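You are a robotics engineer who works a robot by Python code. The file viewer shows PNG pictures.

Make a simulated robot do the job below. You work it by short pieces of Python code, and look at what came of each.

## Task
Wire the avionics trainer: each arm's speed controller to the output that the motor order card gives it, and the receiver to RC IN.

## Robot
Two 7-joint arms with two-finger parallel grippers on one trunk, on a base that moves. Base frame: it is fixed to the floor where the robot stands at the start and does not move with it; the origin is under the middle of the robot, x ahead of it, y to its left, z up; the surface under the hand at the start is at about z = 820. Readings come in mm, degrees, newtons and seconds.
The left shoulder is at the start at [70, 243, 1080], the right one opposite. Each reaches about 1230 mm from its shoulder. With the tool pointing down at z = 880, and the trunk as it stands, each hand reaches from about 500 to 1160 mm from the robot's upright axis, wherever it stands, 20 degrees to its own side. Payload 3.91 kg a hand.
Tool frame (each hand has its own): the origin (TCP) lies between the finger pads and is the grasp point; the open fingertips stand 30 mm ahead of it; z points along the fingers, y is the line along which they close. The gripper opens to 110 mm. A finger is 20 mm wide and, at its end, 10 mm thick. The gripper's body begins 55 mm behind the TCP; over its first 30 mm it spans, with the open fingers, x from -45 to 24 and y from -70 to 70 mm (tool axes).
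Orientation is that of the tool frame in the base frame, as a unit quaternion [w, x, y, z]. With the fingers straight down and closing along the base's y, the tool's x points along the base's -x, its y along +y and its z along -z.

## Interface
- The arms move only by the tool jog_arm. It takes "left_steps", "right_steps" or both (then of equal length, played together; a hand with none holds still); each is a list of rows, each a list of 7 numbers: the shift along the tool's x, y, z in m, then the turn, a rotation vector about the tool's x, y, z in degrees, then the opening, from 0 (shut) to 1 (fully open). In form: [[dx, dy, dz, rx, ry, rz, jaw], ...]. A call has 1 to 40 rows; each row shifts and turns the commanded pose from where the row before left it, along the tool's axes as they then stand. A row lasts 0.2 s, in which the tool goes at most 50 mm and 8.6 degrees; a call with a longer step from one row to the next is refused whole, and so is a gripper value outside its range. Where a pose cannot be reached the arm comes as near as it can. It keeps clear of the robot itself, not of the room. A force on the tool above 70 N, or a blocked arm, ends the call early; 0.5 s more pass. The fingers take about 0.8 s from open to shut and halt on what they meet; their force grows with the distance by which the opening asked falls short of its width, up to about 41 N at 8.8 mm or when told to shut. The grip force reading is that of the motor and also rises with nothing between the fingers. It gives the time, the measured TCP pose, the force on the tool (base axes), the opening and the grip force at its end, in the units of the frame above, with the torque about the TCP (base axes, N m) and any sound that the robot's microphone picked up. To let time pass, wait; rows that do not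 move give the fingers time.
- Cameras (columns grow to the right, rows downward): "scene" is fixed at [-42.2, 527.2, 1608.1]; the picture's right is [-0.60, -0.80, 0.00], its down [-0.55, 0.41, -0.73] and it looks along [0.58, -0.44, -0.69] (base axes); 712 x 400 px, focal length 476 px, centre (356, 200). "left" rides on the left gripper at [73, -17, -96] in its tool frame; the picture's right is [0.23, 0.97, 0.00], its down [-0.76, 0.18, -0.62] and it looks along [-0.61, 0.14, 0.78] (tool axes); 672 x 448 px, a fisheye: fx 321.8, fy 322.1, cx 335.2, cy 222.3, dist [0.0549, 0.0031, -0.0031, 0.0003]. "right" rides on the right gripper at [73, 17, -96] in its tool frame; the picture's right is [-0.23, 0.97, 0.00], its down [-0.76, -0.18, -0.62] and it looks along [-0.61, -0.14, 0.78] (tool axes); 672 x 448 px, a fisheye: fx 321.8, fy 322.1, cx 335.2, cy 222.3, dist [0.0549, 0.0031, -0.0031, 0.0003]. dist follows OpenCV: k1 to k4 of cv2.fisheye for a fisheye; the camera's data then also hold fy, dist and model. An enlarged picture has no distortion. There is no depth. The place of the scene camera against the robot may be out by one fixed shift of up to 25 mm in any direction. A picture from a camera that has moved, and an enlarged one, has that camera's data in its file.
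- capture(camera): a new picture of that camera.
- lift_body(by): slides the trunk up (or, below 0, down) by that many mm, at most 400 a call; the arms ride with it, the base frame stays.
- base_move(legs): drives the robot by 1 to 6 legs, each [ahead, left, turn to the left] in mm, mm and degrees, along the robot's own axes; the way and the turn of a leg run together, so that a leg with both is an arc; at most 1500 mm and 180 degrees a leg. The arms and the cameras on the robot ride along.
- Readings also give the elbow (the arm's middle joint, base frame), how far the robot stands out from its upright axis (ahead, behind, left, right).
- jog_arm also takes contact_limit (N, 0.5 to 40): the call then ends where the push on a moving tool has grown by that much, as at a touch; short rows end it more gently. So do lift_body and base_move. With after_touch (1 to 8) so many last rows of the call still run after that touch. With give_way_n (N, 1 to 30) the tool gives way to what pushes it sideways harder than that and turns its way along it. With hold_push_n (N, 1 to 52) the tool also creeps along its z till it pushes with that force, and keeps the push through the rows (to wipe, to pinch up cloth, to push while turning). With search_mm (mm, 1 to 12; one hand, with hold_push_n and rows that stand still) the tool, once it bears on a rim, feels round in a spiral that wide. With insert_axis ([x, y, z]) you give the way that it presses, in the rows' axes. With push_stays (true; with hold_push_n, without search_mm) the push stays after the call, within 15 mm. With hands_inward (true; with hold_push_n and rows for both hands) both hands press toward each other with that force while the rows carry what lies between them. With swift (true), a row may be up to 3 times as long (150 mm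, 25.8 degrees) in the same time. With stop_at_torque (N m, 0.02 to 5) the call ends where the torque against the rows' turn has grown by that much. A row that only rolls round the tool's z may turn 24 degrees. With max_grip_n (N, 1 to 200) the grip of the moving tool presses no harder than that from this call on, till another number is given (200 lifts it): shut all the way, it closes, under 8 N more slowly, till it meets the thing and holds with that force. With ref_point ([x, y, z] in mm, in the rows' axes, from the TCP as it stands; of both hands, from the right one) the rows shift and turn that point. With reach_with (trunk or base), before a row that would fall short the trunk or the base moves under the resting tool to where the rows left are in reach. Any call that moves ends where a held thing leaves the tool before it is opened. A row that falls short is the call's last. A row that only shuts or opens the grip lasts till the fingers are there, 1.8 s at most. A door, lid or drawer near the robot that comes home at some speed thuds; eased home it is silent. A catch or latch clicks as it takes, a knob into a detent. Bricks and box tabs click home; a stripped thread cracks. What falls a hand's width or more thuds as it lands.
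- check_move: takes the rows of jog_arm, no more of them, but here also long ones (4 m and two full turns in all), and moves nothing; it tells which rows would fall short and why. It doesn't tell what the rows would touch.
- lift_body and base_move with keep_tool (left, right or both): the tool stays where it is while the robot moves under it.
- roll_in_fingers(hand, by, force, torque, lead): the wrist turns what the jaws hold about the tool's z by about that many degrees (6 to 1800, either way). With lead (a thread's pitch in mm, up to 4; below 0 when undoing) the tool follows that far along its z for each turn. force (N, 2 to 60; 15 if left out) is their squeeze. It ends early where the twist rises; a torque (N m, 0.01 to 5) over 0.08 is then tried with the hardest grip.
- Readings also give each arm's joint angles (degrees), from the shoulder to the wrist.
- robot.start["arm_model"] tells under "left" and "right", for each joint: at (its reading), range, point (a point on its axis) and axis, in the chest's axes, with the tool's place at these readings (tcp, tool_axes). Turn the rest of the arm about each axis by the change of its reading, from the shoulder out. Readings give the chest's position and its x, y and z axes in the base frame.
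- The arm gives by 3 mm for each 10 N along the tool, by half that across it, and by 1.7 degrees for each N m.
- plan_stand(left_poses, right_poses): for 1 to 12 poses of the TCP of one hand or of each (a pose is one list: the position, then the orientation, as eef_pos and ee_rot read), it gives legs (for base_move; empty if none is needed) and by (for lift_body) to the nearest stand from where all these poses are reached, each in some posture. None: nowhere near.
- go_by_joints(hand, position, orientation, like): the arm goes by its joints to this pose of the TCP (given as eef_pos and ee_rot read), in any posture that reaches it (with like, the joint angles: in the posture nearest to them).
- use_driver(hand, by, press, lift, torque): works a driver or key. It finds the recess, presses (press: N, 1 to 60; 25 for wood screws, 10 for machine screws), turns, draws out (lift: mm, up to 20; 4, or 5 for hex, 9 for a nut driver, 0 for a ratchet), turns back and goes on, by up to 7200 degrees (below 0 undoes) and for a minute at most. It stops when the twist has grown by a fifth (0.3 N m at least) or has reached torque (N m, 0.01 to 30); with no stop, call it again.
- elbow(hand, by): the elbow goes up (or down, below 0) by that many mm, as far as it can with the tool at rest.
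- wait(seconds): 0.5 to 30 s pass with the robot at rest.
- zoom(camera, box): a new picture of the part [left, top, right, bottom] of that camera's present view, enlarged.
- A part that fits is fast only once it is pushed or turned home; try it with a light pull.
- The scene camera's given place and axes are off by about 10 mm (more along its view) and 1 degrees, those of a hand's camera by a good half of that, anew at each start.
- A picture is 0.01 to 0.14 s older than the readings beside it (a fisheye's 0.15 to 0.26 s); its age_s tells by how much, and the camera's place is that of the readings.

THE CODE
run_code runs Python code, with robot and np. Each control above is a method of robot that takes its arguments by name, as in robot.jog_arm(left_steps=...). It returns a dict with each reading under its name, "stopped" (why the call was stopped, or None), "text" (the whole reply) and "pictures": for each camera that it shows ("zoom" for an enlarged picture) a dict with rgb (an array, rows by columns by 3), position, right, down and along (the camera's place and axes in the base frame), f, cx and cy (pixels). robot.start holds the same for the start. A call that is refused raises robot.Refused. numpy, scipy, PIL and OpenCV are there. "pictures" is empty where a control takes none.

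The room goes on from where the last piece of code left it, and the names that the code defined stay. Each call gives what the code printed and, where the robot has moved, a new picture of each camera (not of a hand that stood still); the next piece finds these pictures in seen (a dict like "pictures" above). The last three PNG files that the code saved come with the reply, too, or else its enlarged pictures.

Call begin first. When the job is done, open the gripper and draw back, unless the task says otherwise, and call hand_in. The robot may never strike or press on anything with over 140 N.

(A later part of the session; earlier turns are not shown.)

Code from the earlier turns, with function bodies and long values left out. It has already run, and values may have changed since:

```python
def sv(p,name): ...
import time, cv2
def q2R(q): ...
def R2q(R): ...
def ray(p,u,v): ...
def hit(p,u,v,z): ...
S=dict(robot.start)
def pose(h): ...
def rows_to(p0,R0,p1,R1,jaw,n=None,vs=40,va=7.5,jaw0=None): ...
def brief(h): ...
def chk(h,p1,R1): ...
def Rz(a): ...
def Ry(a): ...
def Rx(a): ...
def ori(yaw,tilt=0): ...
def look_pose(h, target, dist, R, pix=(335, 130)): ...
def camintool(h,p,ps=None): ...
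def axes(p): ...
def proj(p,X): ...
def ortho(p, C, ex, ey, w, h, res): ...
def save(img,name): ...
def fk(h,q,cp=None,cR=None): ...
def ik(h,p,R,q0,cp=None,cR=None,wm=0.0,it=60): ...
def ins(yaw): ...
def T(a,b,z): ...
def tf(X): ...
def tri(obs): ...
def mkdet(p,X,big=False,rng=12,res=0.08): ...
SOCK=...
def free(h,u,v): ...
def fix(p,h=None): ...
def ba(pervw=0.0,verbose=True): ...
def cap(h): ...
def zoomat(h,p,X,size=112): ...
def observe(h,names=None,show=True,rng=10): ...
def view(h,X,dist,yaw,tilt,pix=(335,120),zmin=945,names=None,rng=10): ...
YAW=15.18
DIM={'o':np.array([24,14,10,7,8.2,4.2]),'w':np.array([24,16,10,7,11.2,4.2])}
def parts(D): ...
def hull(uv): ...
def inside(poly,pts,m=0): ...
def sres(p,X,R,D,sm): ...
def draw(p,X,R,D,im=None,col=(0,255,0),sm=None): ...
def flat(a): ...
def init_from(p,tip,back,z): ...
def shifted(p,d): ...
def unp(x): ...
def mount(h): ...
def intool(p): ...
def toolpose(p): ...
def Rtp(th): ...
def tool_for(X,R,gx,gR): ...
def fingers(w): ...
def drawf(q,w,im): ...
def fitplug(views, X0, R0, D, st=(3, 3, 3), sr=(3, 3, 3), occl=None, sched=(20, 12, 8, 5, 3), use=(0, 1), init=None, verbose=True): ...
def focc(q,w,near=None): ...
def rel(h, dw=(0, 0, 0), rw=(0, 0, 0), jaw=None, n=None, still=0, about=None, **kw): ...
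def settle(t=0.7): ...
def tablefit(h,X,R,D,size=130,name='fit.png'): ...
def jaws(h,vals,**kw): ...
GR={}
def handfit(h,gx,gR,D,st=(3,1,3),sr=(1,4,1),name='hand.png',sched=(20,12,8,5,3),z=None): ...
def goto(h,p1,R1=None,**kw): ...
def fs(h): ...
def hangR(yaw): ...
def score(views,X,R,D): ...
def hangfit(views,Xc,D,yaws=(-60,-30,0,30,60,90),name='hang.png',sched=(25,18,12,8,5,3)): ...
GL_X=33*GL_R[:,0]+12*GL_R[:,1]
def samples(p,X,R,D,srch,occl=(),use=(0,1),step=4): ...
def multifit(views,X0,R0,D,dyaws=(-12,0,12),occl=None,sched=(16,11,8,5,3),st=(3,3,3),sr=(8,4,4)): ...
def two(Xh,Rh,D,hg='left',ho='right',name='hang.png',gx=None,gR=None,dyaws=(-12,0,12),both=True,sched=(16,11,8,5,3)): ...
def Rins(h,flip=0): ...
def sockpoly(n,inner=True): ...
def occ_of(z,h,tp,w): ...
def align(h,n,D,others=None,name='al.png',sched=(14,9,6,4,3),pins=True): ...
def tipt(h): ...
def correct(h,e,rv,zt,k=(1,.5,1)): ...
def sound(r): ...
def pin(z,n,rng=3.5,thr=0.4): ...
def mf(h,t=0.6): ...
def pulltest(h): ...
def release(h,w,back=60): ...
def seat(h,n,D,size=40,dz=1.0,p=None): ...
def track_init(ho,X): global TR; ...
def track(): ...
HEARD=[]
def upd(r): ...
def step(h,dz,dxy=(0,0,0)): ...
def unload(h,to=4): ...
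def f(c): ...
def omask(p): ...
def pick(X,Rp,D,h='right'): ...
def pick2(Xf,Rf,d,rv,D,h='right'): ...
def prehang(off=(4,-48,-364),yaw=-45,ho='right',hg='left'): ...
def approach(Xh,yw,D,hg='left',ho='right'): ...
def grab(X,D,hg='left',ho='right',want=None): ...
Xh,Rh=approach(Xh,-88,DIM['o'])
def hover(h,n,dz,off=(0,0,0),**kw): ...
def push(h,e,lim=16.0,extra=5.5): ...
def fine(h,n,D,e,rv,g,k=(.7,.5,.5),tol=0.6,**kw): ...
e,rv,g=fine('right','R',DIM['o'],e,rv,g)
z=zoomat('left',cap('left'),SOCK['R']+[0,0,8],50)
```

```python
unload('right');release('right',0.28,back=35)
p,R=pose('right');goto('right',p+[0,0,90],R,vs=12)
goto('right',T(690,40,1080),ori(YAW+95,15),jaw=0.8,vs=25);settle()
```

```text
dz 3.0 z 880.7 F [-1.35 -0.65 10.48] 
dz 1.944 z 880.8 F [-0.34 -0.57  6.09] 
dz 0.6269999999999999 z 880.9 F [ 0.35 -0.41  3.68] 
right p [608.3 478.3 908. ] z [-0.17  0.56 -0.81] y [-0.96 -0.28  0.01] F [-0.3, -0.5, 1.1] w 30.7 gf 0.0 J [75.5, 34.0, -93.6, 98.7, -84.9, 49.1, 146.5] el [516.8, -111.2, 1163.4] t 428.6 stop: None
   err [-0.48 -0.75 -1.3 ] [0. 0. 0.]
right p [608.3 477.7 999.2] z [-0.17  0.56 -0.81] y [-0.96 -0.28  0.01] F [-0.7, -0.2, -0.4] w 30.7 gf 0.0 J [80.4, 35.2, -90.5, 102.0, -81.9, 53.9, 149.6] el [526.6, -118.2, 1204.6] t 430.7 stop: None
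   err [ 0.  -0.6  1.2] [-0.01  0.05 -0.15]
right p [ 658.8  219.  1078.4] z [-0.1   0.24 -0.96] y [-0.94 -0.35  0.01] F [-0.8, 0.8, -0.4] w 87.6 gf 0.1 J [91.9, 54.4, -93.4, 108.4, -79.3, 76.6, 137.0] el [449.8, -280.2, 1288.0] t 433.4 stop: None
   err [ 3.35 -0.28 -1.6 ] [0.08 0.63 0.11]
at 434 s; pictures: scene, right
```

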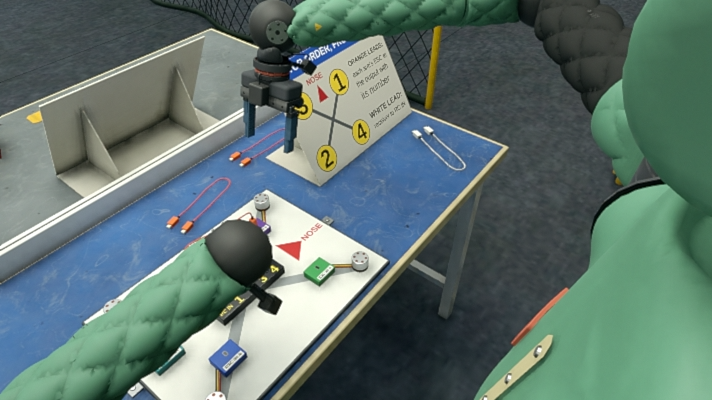

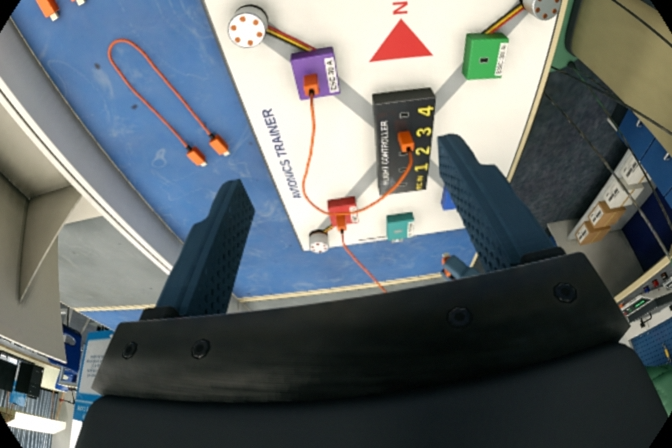

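```python
goto('right',T(640,-10,1050),ori(YAW+85,33),jaw=0.95,vs=20)
def plugto(h,X,R,**kw): return goto(h,np.array(X)-R@GR[h][0],R,**kw)
plugto('left',T(650,230,1020),ori(YAW,25),vs=12,va=4)
plugto('left',T(790,200,1010),ori(YAW,10),vs=12,va=4);settle(1)
```

```text
right p [ 621.9  157.2 1052.2] z [-0.1   0.53 -0.84] y [-0.98 -0.18 -0.  ] F [-0.2, 0.0, -0.1] w 104.9 gf 0.1 J [82.9, 67.2, -89.3, 114.8, -73.2, 60.4, 135.6] el [366.6, -366.9, 1260.8] t 435.4 stop: None
   err [ 1.61 -0.73  2.2 ] [-0.09 -0.07  0.04]
left p [ 558.5  391.4 1056.3] z [ 0.41  0.11 -0.91] y [-0.26  0.97 -0.  ] F [0.6, 0.4, 0.2] w 10.7 gf 40.9 J [72.9, 26.8, -76.8, 118.1, 52.9, -99.5, 83.9] el [295.6, 831.0, 1139.5] t 439.1 stop: None
   err [0.25 1.78 0.2 ] [-0.26 -0.08 -0.17]
left p [ 711.7  400.7 1047.3] z [ 0.17  0.04 -0.98] y [-0.26  0.97 -0.  ] F [1.3, 0.3, 0.3] w 10.7 gf 40.6 J [75.1, 18.2, -73.7, 90.0, 65.8, -96.9, 67.3] el [345.2, 765.9, 1158.2] t 442.2 stop: None
   err [1.16 0.85 0.05] [-0.16 -0.1  -0.07]
at 443 s; pictures: scene, right, left
```

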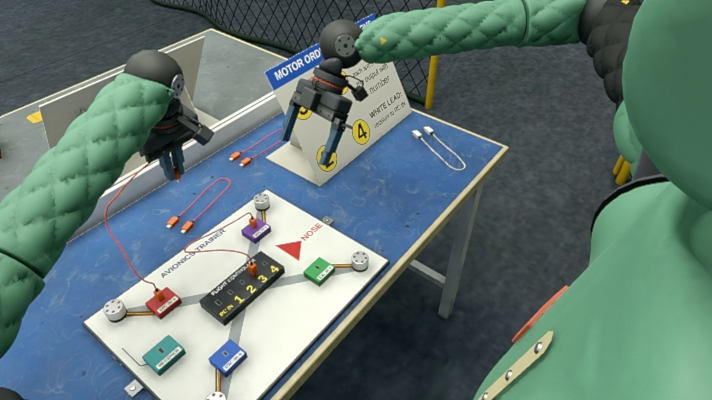

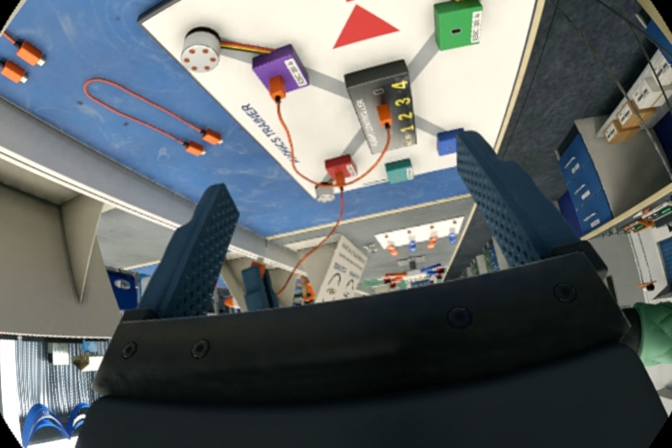

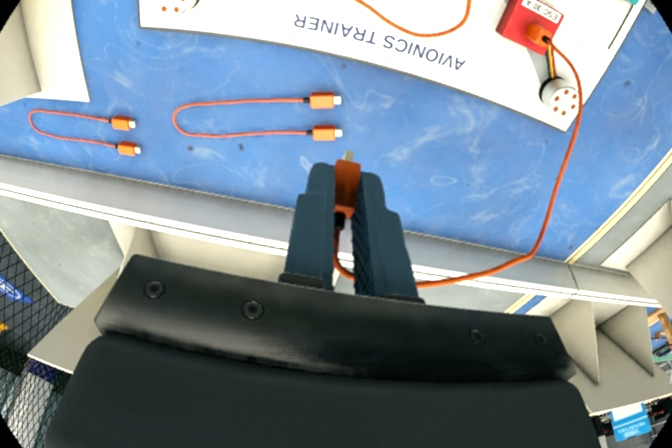

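```python
plugto('left',T(700,170,975),ori(YAW,15),vs=12,va=4)
plugto('left',T(610,195,965),ori(YAW,27),vs=12,va=4)
hover('left','o2',85,(-30,0),vs=10,va=4);settle(1)
```

```text
left p [ 626.8  346.8 1012.2] z [ 0.25  0.07 -0.97] y [-0.26  0.97 -0.  ] F [-0.4, 1.1, -0.5] w 10.7 gf 41.0 J [71.9, 18.9, -77.3, 102.9, 59.3, -97.1, 78.9] el [333.7, 770.9, 1127.1] t 445.6 stop: None
   err [-1.6   0.32  0.05] [-0.02  0.04 -0.11]
left p [ 526.7  343.7 1000.3] z [ 0.43  0.12 -0.89] y [-0.26  0.96 -0.  ] F [0.5, 0.2, -0.2] w 10.7 gf 41.0 J [70.0, 23.1, -82.0, 119.8, 46.2, -99.9, 90.2] el [307.3, 801.7, 1110.2] t 447.8 stop: None
   err [-0.9  -1.34 -0.46] [-0.17  0.25  0.16]
left p [493.6 364.8 972.1] z [ 0.57  0.15 -0.81] y [-0.26  0.97  0.  ] F [-0.7, 0.6, 0.2] w 10.7 gf 40.4 J [68.2, 26.7, -87.5, 126.1, 33.5, -99.1, 93.5] el [280.3, 827.9, 1094.9] t 449.3 stop: None
   err [ 1.45 -1.17 -0.5 ] [ 0.11 -0.14 -0.03]
at 450 s; pictures: scene, left
```

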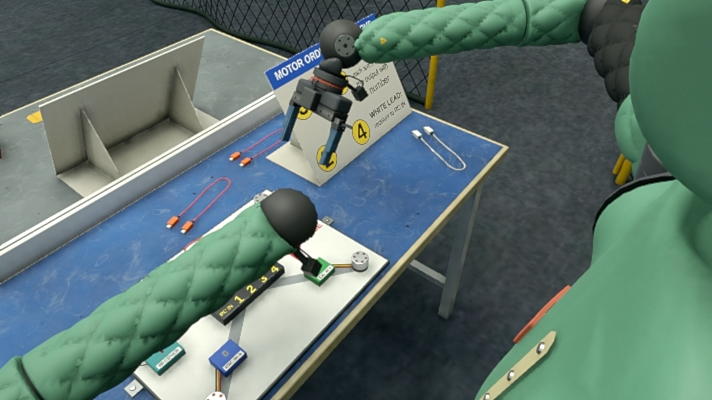

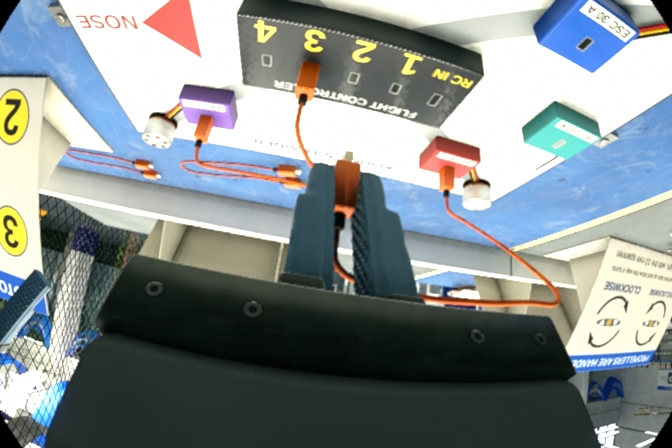

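```python
prr=cap('right');pll=cap('left')
zr=zoomat('right',prr,T(640,330,930),200)
def cable3d(pa,pts,pb,smin=60,smax=600):
    m=cv2.dilate(omask(pb).astype(np.uint8),np.ones((3,3),np.uint8))>0
    for u,v in pts:
        d=ray(pa,u,v);s=np.arange(smin,smax,.5);Xs=pa['position']+s[:,None]*d;uv=np.round(proj(pb,Xs)).astype(int)
        ok=(uv[:,0]>=0)&(uv[:,0]<m.shape[1])&(uv[:,1]>=0)&(uv[:,1]<m.shape[0])&(Xs[:,2]>818);hitm=np.zeros(len(s),bool);hitm[ok]=m[uv[ok,1],uv[ok,0]]
        idx=np.nonzero(hitm)[0];grp=np.split(idx,np.nonzero(np.diff(idx)>2)[0]+1)
        print((u,v),[np.round(tf(Xs[g].mean(0))).tolist() for g in grp if len(g)])
cable3d(pll,[(448,207),(480,230),(515,255),(545,281),(559,300),(520,304),(470,302),(430,299)],zr)
save(zr['rgb'],'r.png')
```

```text
(448, 207) [[712.0, 346.0, 892.0]]
(480, 230) [[580.0, 293.0, 959.0], [694.0, 372.0, 915.0]]
(515, 255) [[580.0, 315.0, 969.0], [658.0, 383.0, 944.0]]
(545, 281) [[584.0, 342.0, 979.0], [626.0, 385.0, 969.0]]
(559, 300) [[594.0, 364.0, 987.0], [655.0, 432.0, 978.0]]
(520, 304) [[589.0, 327.0, 992.0], [606.0, 342.0, 990.0], [653.0, 384.0, 984.0]]
(470, 302) [[589.0, 294.0, 994.0], [619.0, 314.0, 991.0], [655.0, 338.0, 987.0]]
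(430, 299) [[588.0, 272.0, 995.0], [626.0, 290.0, 991.0]]
at 450 s; pictures: r.png
```

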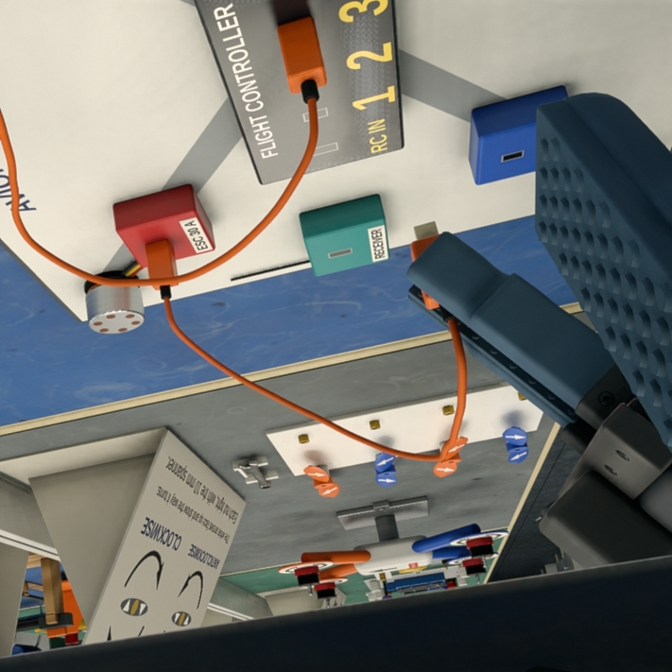

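```python
for X,yaw,tilt in [((616,100,970),55,10),((616,100,970),70,5),((616,100,970),90,0),((560,130,970),60,10),((650,190,960),60,10),((650,190,960),90,0),((650,190,960),90,15)]:
    R=ori(YAW+yaw,tilt);print(X,yaw,tilt,np.linalg.norm(T(*X)-SOCK['R']),chk('left',T(*X)-R@GR['left'][0],R)[:200])
```

```text
(616, 100, 970) 55 10 288.6320412950212 every row is in reach
(616, 100, 970) 70 5 288.6320412950212 every row is in reach
(616, 100, 970) 90 0 288.6320412950212 every row is in reach
(560, 130, 970) 60 10 288.7457461993251 every row is in reach
(650, 190, 960) 60 10 199.42219127836952 every row is in reach
(650, 190, 960) 90 0 199.42219127836952 every row is in reach
(650, 190, 960) 90 15 199.42219127836952 every row is in reach
at 450 s; pictures: scene
```

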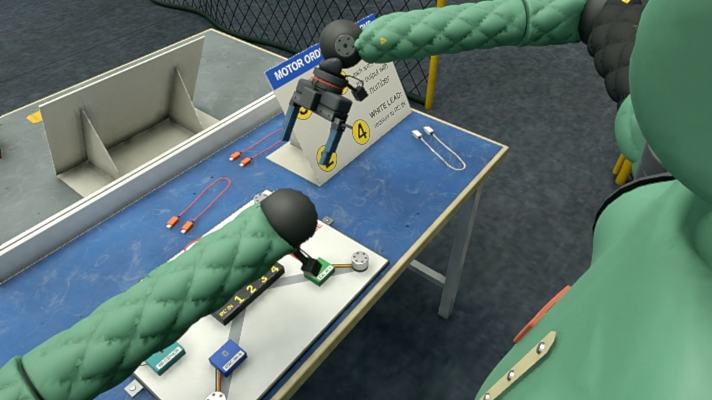

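```python
goto('right',T(560,-130,1100),ori(YAW+75,33),vs=25)
plugto('left',T(590,160,975),ori(YAW+20,22),vs=12,va=4)
plugto('left',T(600,110,970),ori(YAW+70,10),vs=10,va=4);settle(1)
print(S['left_wrist_force'])
save(cap('right')['rgb'],'r.png')
```

```text
right p [ 573.3   21.8 1099.8] z [ 0.    0.55 -0.84] y [-1.   -0.01 -0.  ] F [-0.2, 0.8, -1.2] w 104.9 gf 0.3 J [83.2, 84.4, -84.7, 122.6, -69.9, 62.9, 136.8] el [227.2, -456.7, 1272.0] t 452.7 stop: None
   err [-1.2   0.63 -0.2 ] [ 0.36 -0.27  0.16]
left p [ 521.1  305.2 1012.5] z [ 0.31  0.21 -0.93] y [-0.57  0.82 -0.  ] F [-0.5, -0.5, -0.1] w 10.7 gf 40.8 J [73.0, 16.7, -83.2, 115.4, 54.7, -107.5, 112.1] el [346.0, 751.7, 1131.9] t 454.6 stop: None
   err [-0.54  0.62  0.97] [-0.   -0.13 -0.21]
left p [ 550.3  264.2 1005.4] z [ 0.01  0.18 -0.98] y [-1.    0.08  0.  ] F [0.0, -0.5, -0.1] w 10.7 gf 41.0 J [76.9, 11.1, -84.8, 102.3, 74.1, -104.6, 160.3] el [375.7, 705.9, 1163.3] t 457.6 stop: None
   err [-0.15  0.49 -1.85] [0.24 0.06 0.35]
[0.7, -0.4, 0.3]
at 459 s; pictures: scene, right, left, r.png
```

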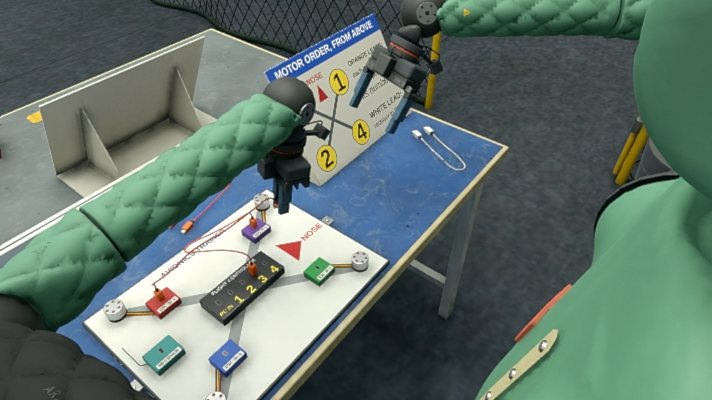

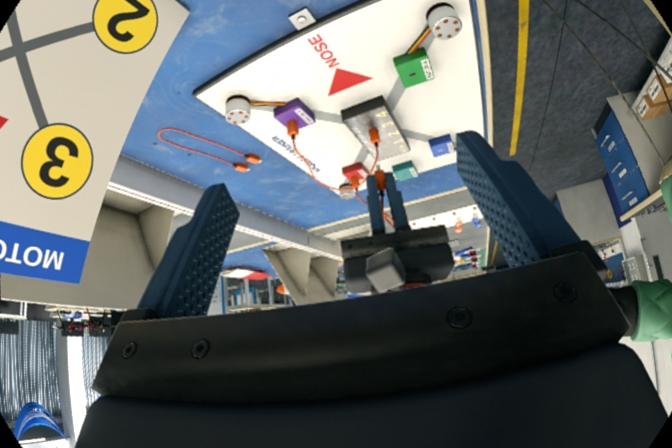

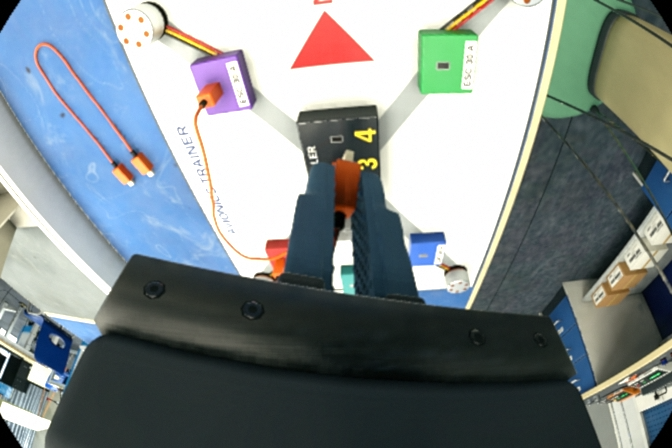

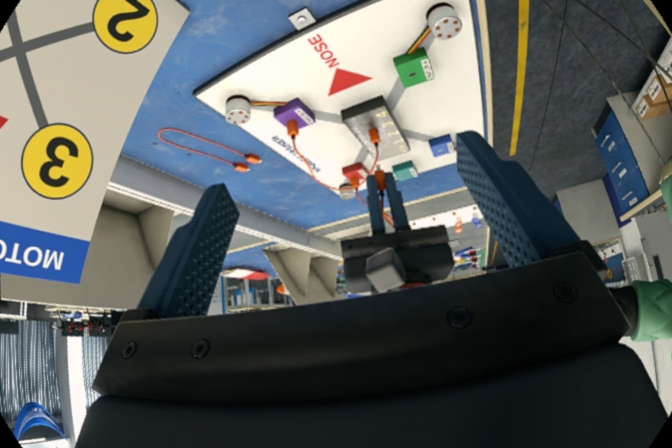

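```python
plugto('left',T(605,215,960),ori(YAW+65,5),vs=8,va=4);settle(1.5)
zr=zoomat('right',cap('right'),T(660,290,930),170);save(zr['rgb'],'r.png')
```

```text
left p [527.9 368.8 998.9] z [ 0.02  0.08 -1.  ] y [-0.99  0.17 -0.01] F [-0.2, -0.7, 0.1] w 10.7 gf 40.8 J [74.9, 24.0, -82.9, 111.0, 74.1, -99.7, 150.6] el [314.0, 811.1, 1155.4] t 461.7 stop: None
   err [-0.48 -0.74  1.83] [-0.08 -0.46  0.06]
at 463 s; pictures: scene, left, r.png
```

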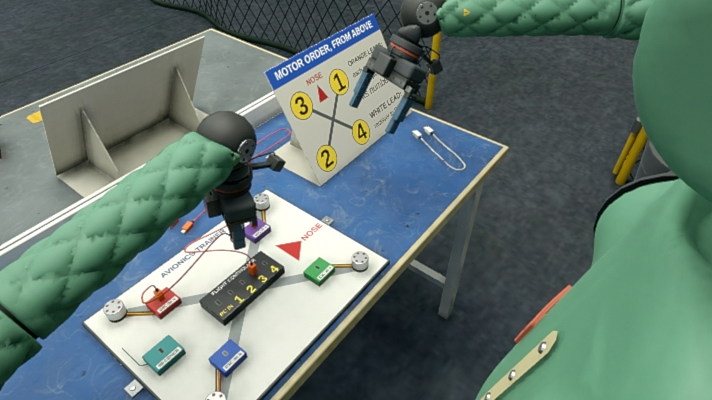

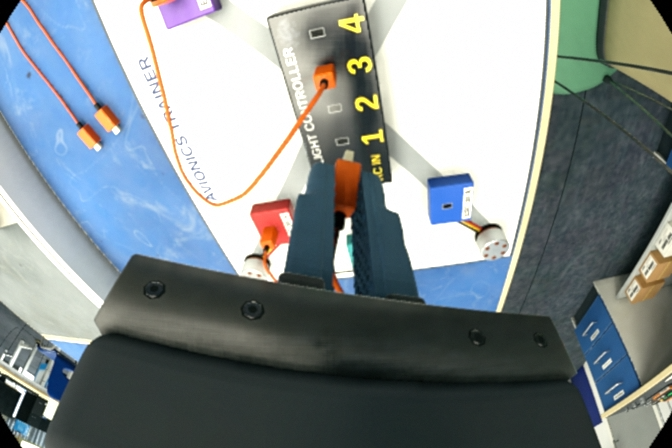

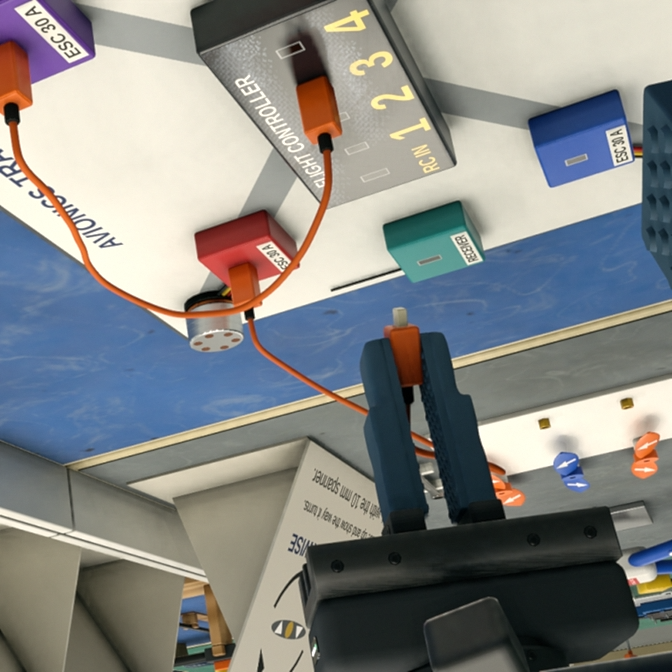

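```python
plugto('left',T(600,140,970),ori(YAW+20,5),vs=10,va=5)
plugto('left',T(610,140,970),ori(YAW-55,-5),vs=10,va=5);settle(1.5)
zr=zoomat('right',cap('right'),T(660,250,930),190);save(zr['rgb'],'r.png')
```

```text
left p [ 545.7  294.2 1006.1] z [ 0.07  0.04 -1.  ] y [-0.57  0.82 -0.01] F [-0.2, -0.8, -0.4] w 10.7 gf 41.3 J [78.5, 17.4, -86.3, 107.6, 74.4, -94.6, 109.2] el [355.1, 760.9, 1177.1] t 465.6 stop: None
   err [ 0.18 -0.03 -0.97] [-0.32 -0.15 -0.36]
left p [ 560.4  290.  1005.2] z [-0.07  0.06 -1.  ] y [0.64 0.77 0.  ] F [0.2, -0.1, -0.4] w 10.7 gf 41.5 J [81.8, 15.2, -89.5, 101.4, 84.3, -94.1, 31.9] el [367.6, 744.0, 1206.4] t 469.3 stop: None
   err [ 0.7   1.73 -0.67] [0.2  0.17 0.01]
at 471 s; pictures: scene, left, r.png
```

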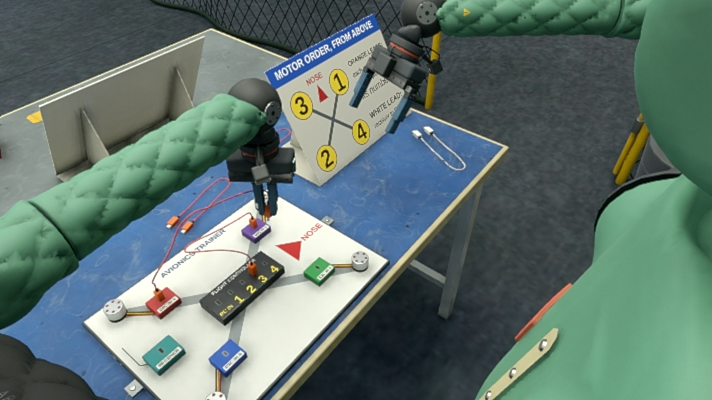

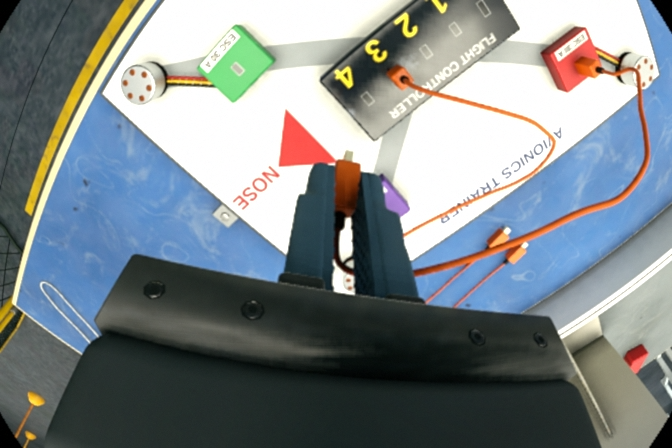

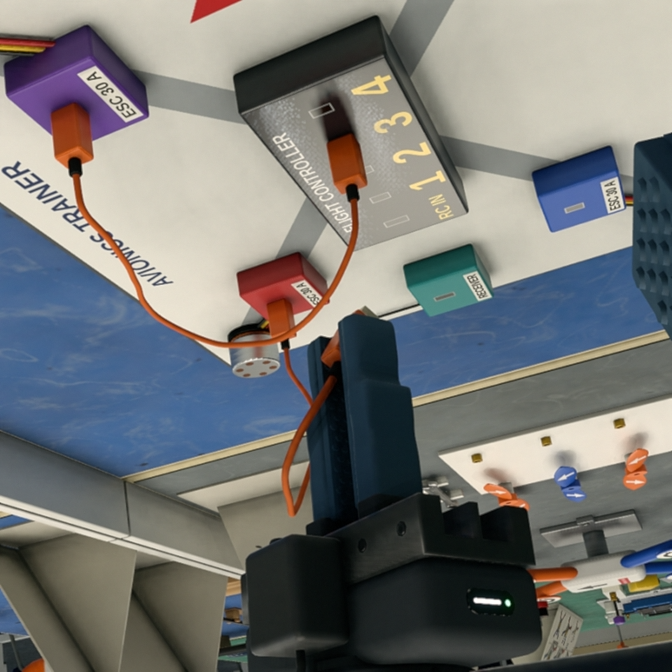

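```python
plugto('left',T(595,228,965),ori(YAW-55,-5),vs=8,va=4)
plugto('left',T(580,235,915),ori(YAW-55,-5),vs=8,va=4);settle(1.5)
zr=zoomat('right',cap('right'),T(660,250,930),190);save(zr['rgb'],'r.png')
```

```text
left p [ 521.3  368.5 1002.8] z [-0.07  0.06 -1.  ] y [ 0.64  0.77 -0.  ] F [0.4, 0.3, 0.3] w 10.7 gf 41.1 J [81.9, 24.4, -89.9, 109.9, 84.2, -93.6, 31.2] el [326.2, 814.9, 1204.2] t 473.5 stop: None
   err [-0.88 -0.77  1.93] [0.06 0.1  0.16]
left p [505.7 372.5 948.3] z [-0.07  0.06 -1.  ] y [ 0.64  0.77 -0.  ] F [-0.6, -0.2, -0.8] w 10.7 gf 41.0 J [78.5, 25.2, -92.1, 110.7, 80.1, -91.3, 31.7] el [314.5, 822.5, 1175.1] t 475.3 stop: None
   err [-0.17  0.4  -2.57] [0.06 0.1  0.16]
at 477 s; pictures: scene, left, r.png
```

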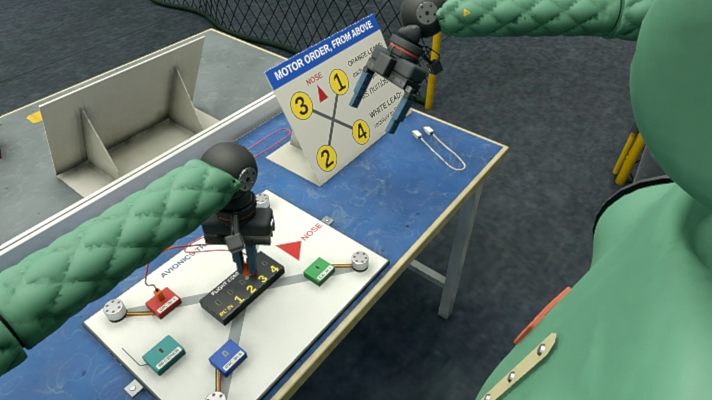

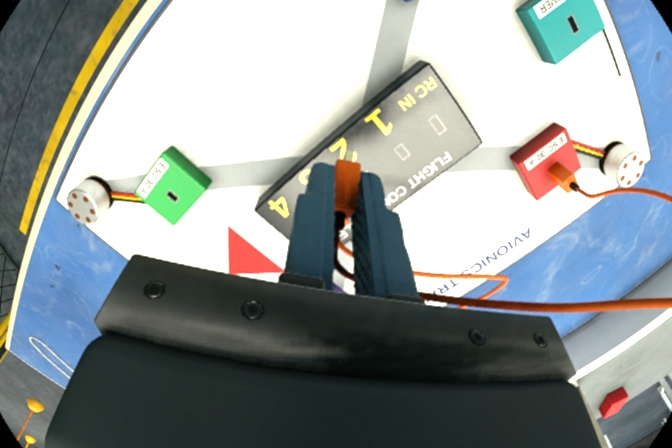

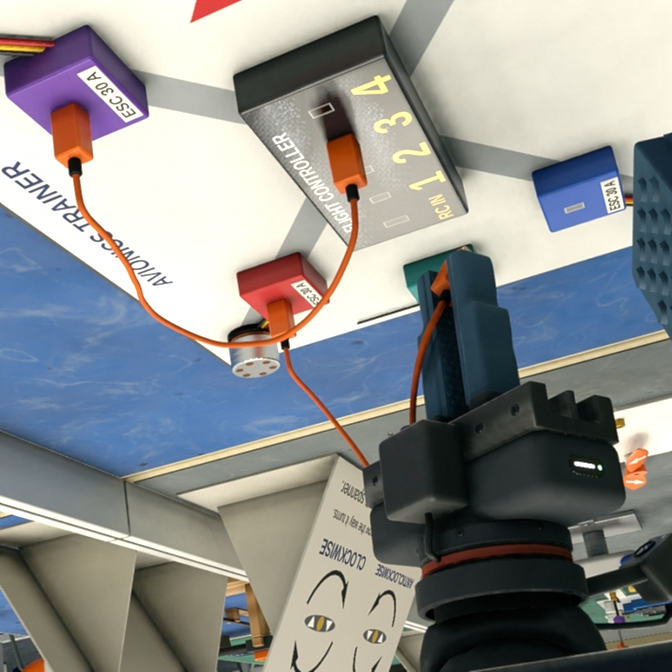

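```python
plugto('left',T(590,235,945),ori(YAW-45,-15),vs=8,va=4)
plugto('left',T(650,235,950),ori(YAW-25,-28),vs=8,va=4);settle(1.5)
zr=zoomat('right',cap('right'),T(680,250,930),190);save(zr['rgb'],'r.png')
```

```text
left p [521.8 372.9 979.8] z [-0.22  0.13 -0.97] y [0.5  0.87 0.  ] F [0.0, -0.1, -0.1] w 10.7 gf 40.9 J [80.5, 22.0, -90.9, 104.8, 89.2, -99.5, 38.9] el [335.3, 799.2, 1193.2] t 478.3 stop: None
   err [-0.02 -0.22  1.23] [ 0.21 -0.17 -0.28]
left p [587.8 392.6 978.4] z [-0.46  0.08 -0.88] y [ 0.17  0.99 -0.  ] F [0.3, -1.0, -1.1] w 10.7 gf 40.7 J [82.5, 18.2, -93.4, 88.2, 102.9, -103.1, 47.1] el [353.5, 767.9, 1209.9] t 480.6 stop: None
   err [-0.91 -0.28 -0.68] [-0.11 -0.   -0.08]
at 482 s; pictures: scene, left, r.png
```

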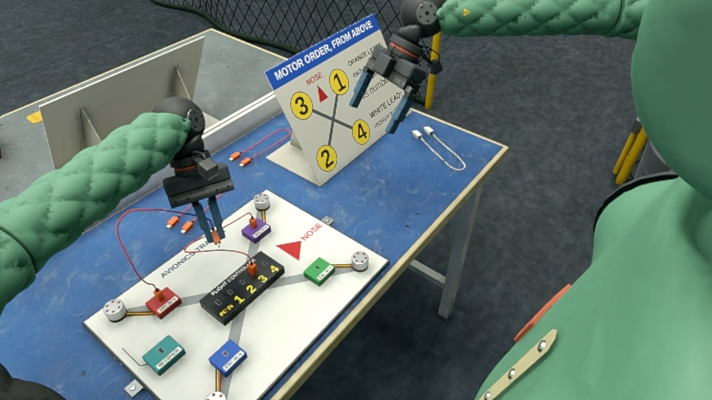

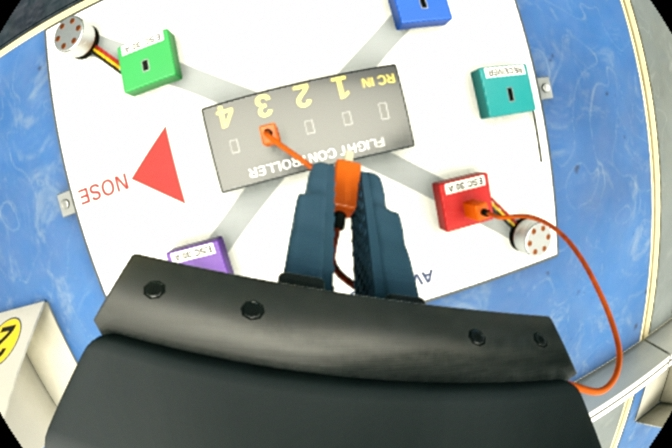

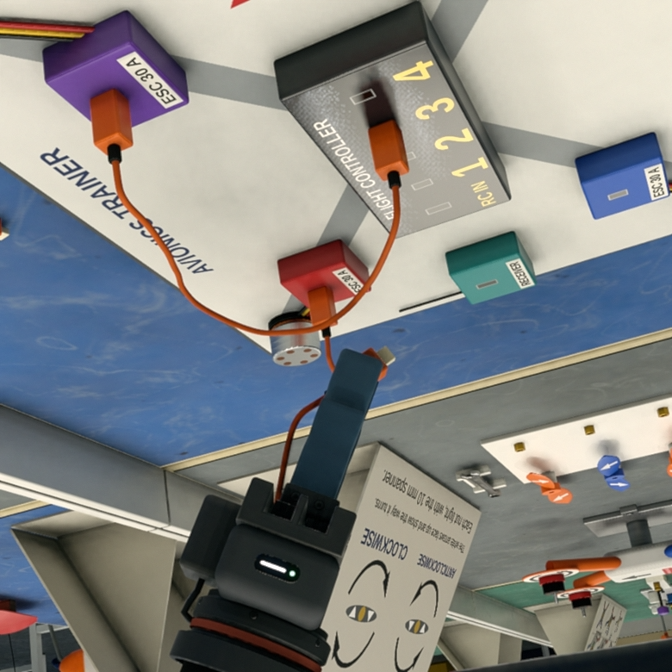

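```python
plugto('left',T(600,228,950),ori(YAW-10,5),vs=8,va=4)
hover('left','o2',85,(-30,0),vs=8,va=4)
hover('left','o2',25,(-25,0),vs=8)
hover('left','o2',16,(0,0),vs=5)
goto('right',T(690,40,1020),ori(YAW+110,22),jaw=0.9,vs=20)
goto('right',T(700,45,965),ori(YAW+110,22),vs=12);settle()
e,rv,g=align('left','o2',DIM['o'])
```

```text
left p [521.4 378.4 987. ] z [ 0.09  0.01 -1.  ] y [-0.09  1.   -0.  ] F [0.2, 0.0, -0.3] w 10.7 gf 41.3 J [84.1, 27.3, -94.7, 113.9, 76.7, -84.2, 78.2] el [314.3, 841.7, 1229.1] t 484.4 stop: None
   err [-1.66  1.07 -0.07] [ 0.01 -0.16  0.1 ]
left p [494.3 364.9 972.6] z [ 0.56  0.15 -0.81] y [-0.26  0.97  0.  ] F [0.2, -0.2, 0.5] w 10.7 gf 40.8 J [84.0, 25.4, -102.9, 125.8, 41.5, -89.7, 105.5] el [316.6, 827.5, 1222.2] t 486.7 stop: None
   err [ 2.15 -1.07  0.  ] [ 0.07  0.22 -0.03]
left p [495.4 368.4 913.1] z [ 0.56  0.15 -0.81] y [-0.26  0.97 -0.  ] F [0.1, 1.2, -0.2] w 10.7 gf 41.4 J [79.9, 25.2, -105.9, 123.3, 35.6, -87.2, 106.3] el [312.3, 821.1, 1183.5] t 488.5 stop: None
   err [-1.58  1.12  0.5 ] [-0.31  0.06  0.07]
left p [520.2 373.2 902.2] z [ 0.56  0.16 -0.81] y [-0.26  0.97  0.  ] F [-0.4, -0.1, -1.0] w 10.7 gf 41.3 J [79.5, 25.1, -105.6, 120.0, 35.3, -85.2, 104.1] el [313.6, 822.6, 1180.0] t 490.1 stop: None
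   err [-0.91 -0.63 -1.4 ] [ 0.17 -0.02  0.11]
right p [ 656.8  221.8 1019.2] z [-0.21  0.31 -0.93] y [-0.82 -0.57  0.  ] F [-0.1, -0.2, 0.5] w 98.7 gf 0.1 J [85.0, 54.2, -91.2, 105.4, -75.4, 74.6, 118.0] el [450.5, -276.8, 1243.3] t 493.0 stop: None
   err [ 1.35  2.52 -0.8 ] [-0.17  0.07 -0.47]
right p [663.8 226.7 963.9] z [-0.22  0.31 -0.93] y [-0.82 -0.58  0.  ] F [0.2, -0.3, -1.1] w 98.7 gf 0.1 J [81.4, 52.7, -92.2, 102.8, -77.7, 71.7, 115.8] el [455.9, -265.9, 1220.5] t 494.3 stop: None
   err [ 0.01 -0.03 -1.1 ] [-0.05  0.11 -0.01]
pin left o2 shift [ 0.14 -0.01  0.2 ] score 0.93
pin right o2 shift [1.13 1.16 0.51] score 0.74
fit dx [-0.48 -1.26  0.11 -0.33  0.03  1.21] sd [0.05 0.05 0.05 0.57 0.46 0.44] n [58, 48] med 0.41
tip-socket (e1,e2,z) [-1.35 -1.82  8.86] turn needed (e1,e2,z) [-0.26  1.43 -0.38] in tool [ 7.65  0.04 35.49] theta 34.5
at 495 s; pictures: scene, right, left, al.png
```

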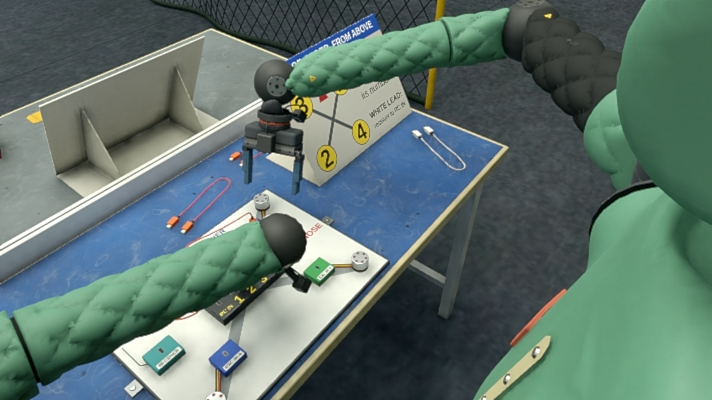

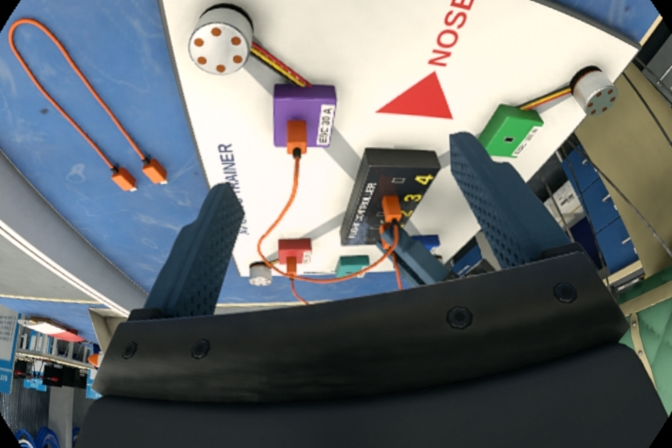

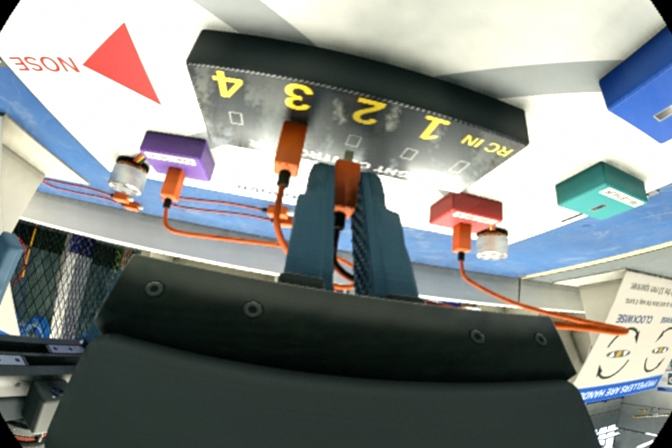

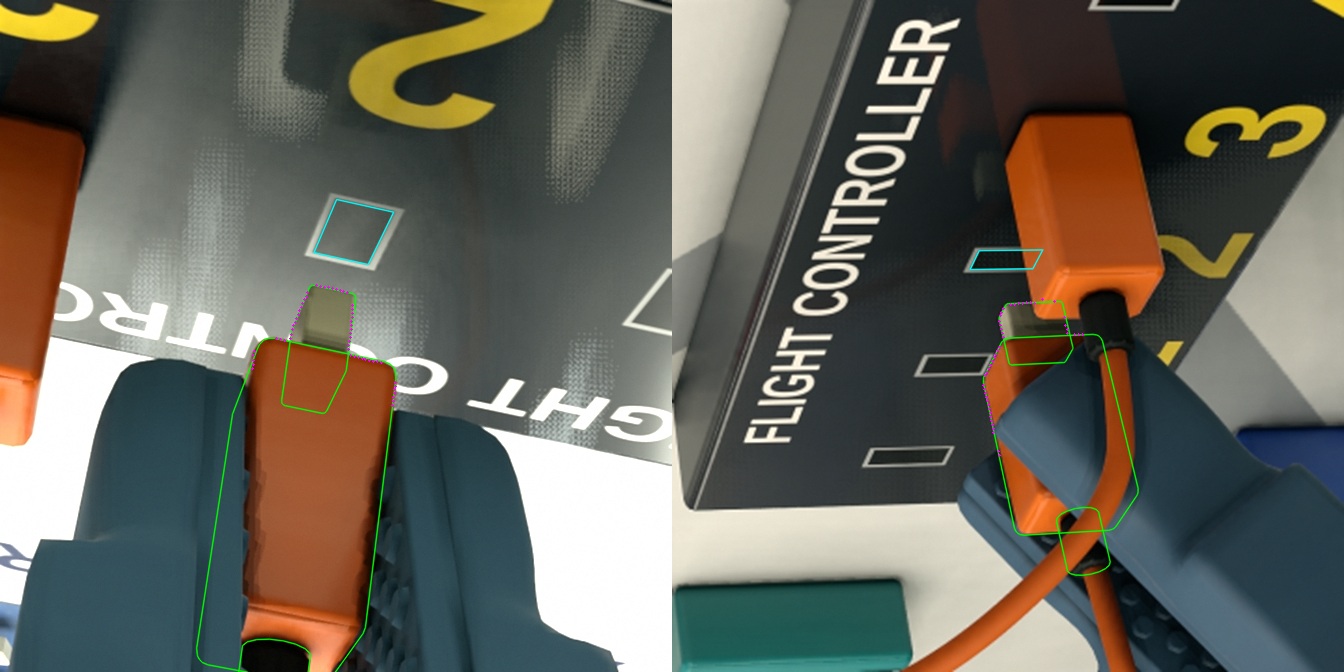

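```python
e,rv,g=fine('left','o2',DIM['o'],e,rv,g,k=(.5,.7,.5))
if np.hypot(*e[:2])<0.7: ok=push('left',e)
z=zoomat('right',cap('right'),SOCK['o2']+[0,0,8],50);save(z['rgb'],'zl.png')
```

```text
pin left o2 shift [ 0.17 -0.15  0.16] score 0.76
pin right o2 shift [1.18 1.18 0.49] score 0.70
fit dx [ 0.3   0.53 -0.   -0.37  0.96  0.32] sd [0.04 0.06 0.05 0.52 0.47 0.47] n [61, 46] med 0.37
tip-socket (e1,e2,z) [-0.24  0.33  3.38] turn needed (e1,e2,z) [-0.93 -0.73 -0.  ] in tool [ 7.4   0.05 36.05] theta 35.4
  >> heard: snap
push None [(502.0, 'heard: snap')] sank 10.1 of 10.4 F [-0.81  1.97 15.48]
at 503 s; pictures: scene, left, al.png, zl.png
```

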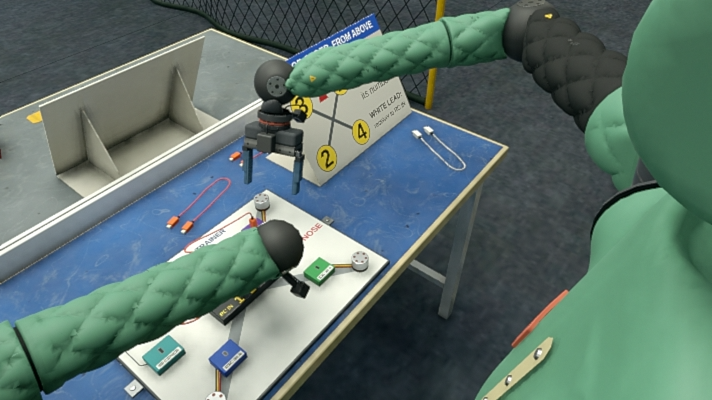

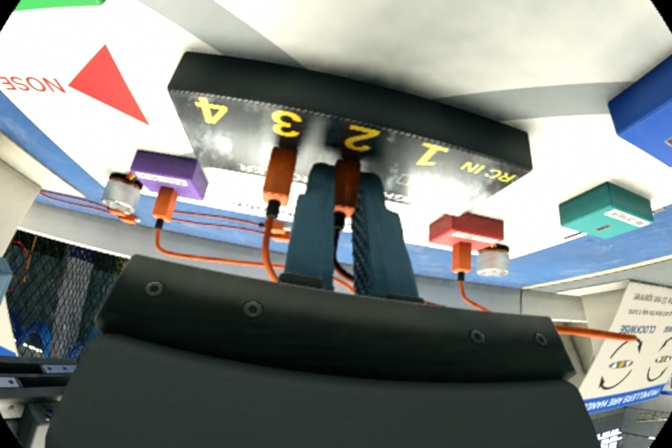

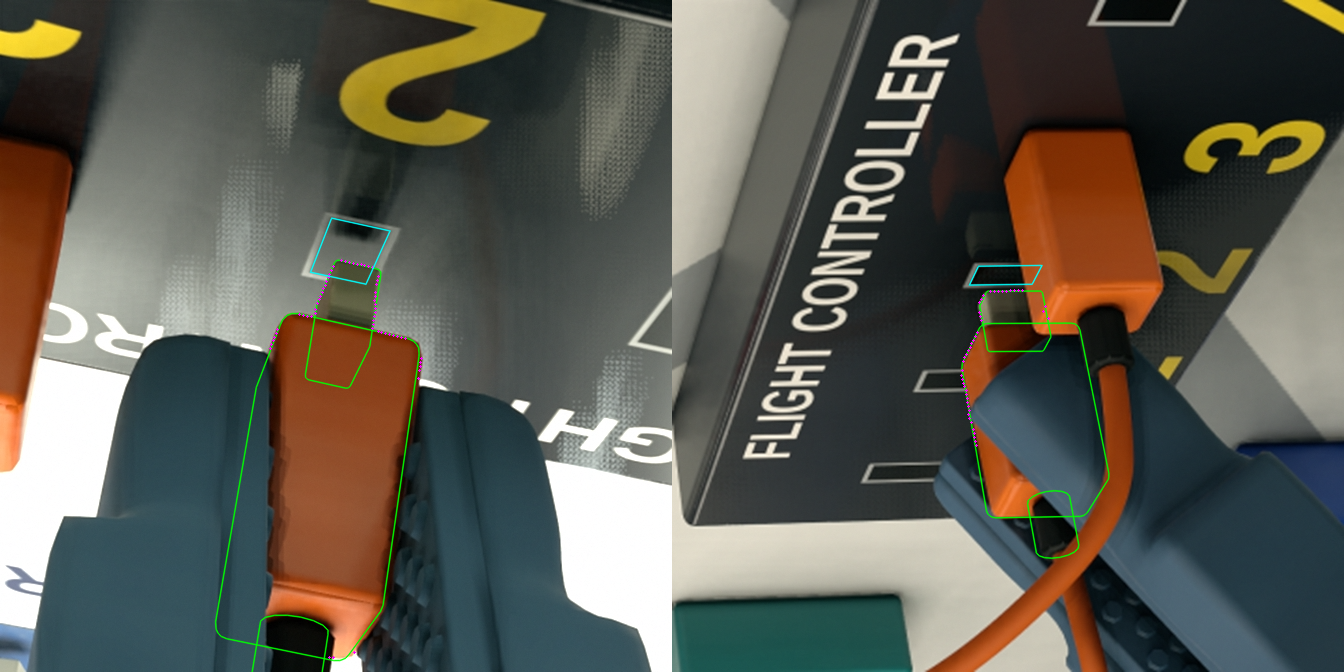

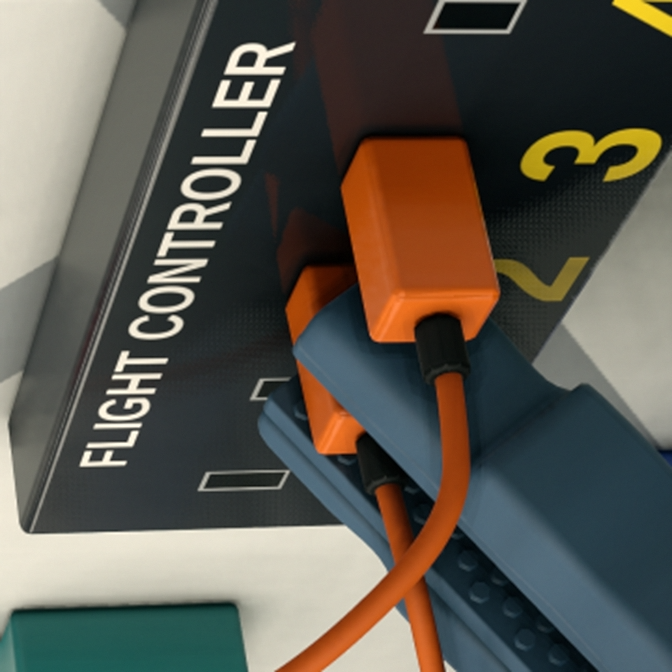

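```python
unload('left');release('left',0.17,back=70)
p,R=pose('left');goto('left',p+T(-30,0,60),R,vs=12)
goto('left',T(500,480,1100),ori(YAW-50,15),jaw=0.8)
goto('right',T(640,30,1080),ori(YAW+95,25),vs=20);settle(1)
z=robot.zoom(camera='scene',box=[90,180,330,390])
```

```text
dz 3.0 z 887.5 F [-2.76 -0.47  6.62] 
dz 0.786 z 887.5 F [-2.92 -1.8   0.79] 
left p [484.3 365.4 944.4] z [ 0.55  0.14 -0.82] y [-0.25  0.97 -0.  ] F [0.0, -0.3, -0.2] w 18.8 gf 0.1 J [81.7, 25.6, -103.8, 126.1, 39.1, -89.2, 105.8] el [316.8, 828.9, 1197.8] t 509.6 stop: None
   err [-1.01 -0.75  0.45] [0. 0. 0.]
left p [ 455.7  357.4 1004.3] z [ 0.55  0.14 -0.82] y [-0.25  0.97 -0.  ] F [0.9, -0.1, 0.3] w 18.8 gf 0.1 J [85.1, 25.4, -100.4, 131.1, 44.6, -94.0, 107.5] el [321.7, 825.6, 1229.8] t 511.2 stop: None
   err [ 0.35 -0.14 -0.1 ] [0. 0. 0.]
left p [ 355.7  591.4 1101. ] z [ 0.22 -0.15 -0.96] y [0.57 0.82 0.  ] F [-0.5, 0.7, 0.1] w 88.5 gf 0.0 J [99.4, 64.3, -99.6, 139.5, 84.6, -72.4, 26.7] el [22.6, 1031.9, 1318.6] t 514.0 stop: None
   err [-1.16 -2.78  1.  ] [-0.1  -0.26  0.19]
right p [ 611.1  193.9 1078.5] z [-0.15  0.4  -0.91] y [-0.94 -0.35 -0.  ] F [-0.4, 0.4, -0.8] w 98.7 gf 0.1 J [85.5, 61.6, -87.5, 114.8, -75.5, 71.1, 134.4] el [405.1, -332.4, 1262.2] t 516.6 stop: None
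   err [ 1.29 -2.64 -1.5 ] [ 0.   -0.14  0.39]
at 518 s; pictures: scene, right, left, 907_zoom.png
```

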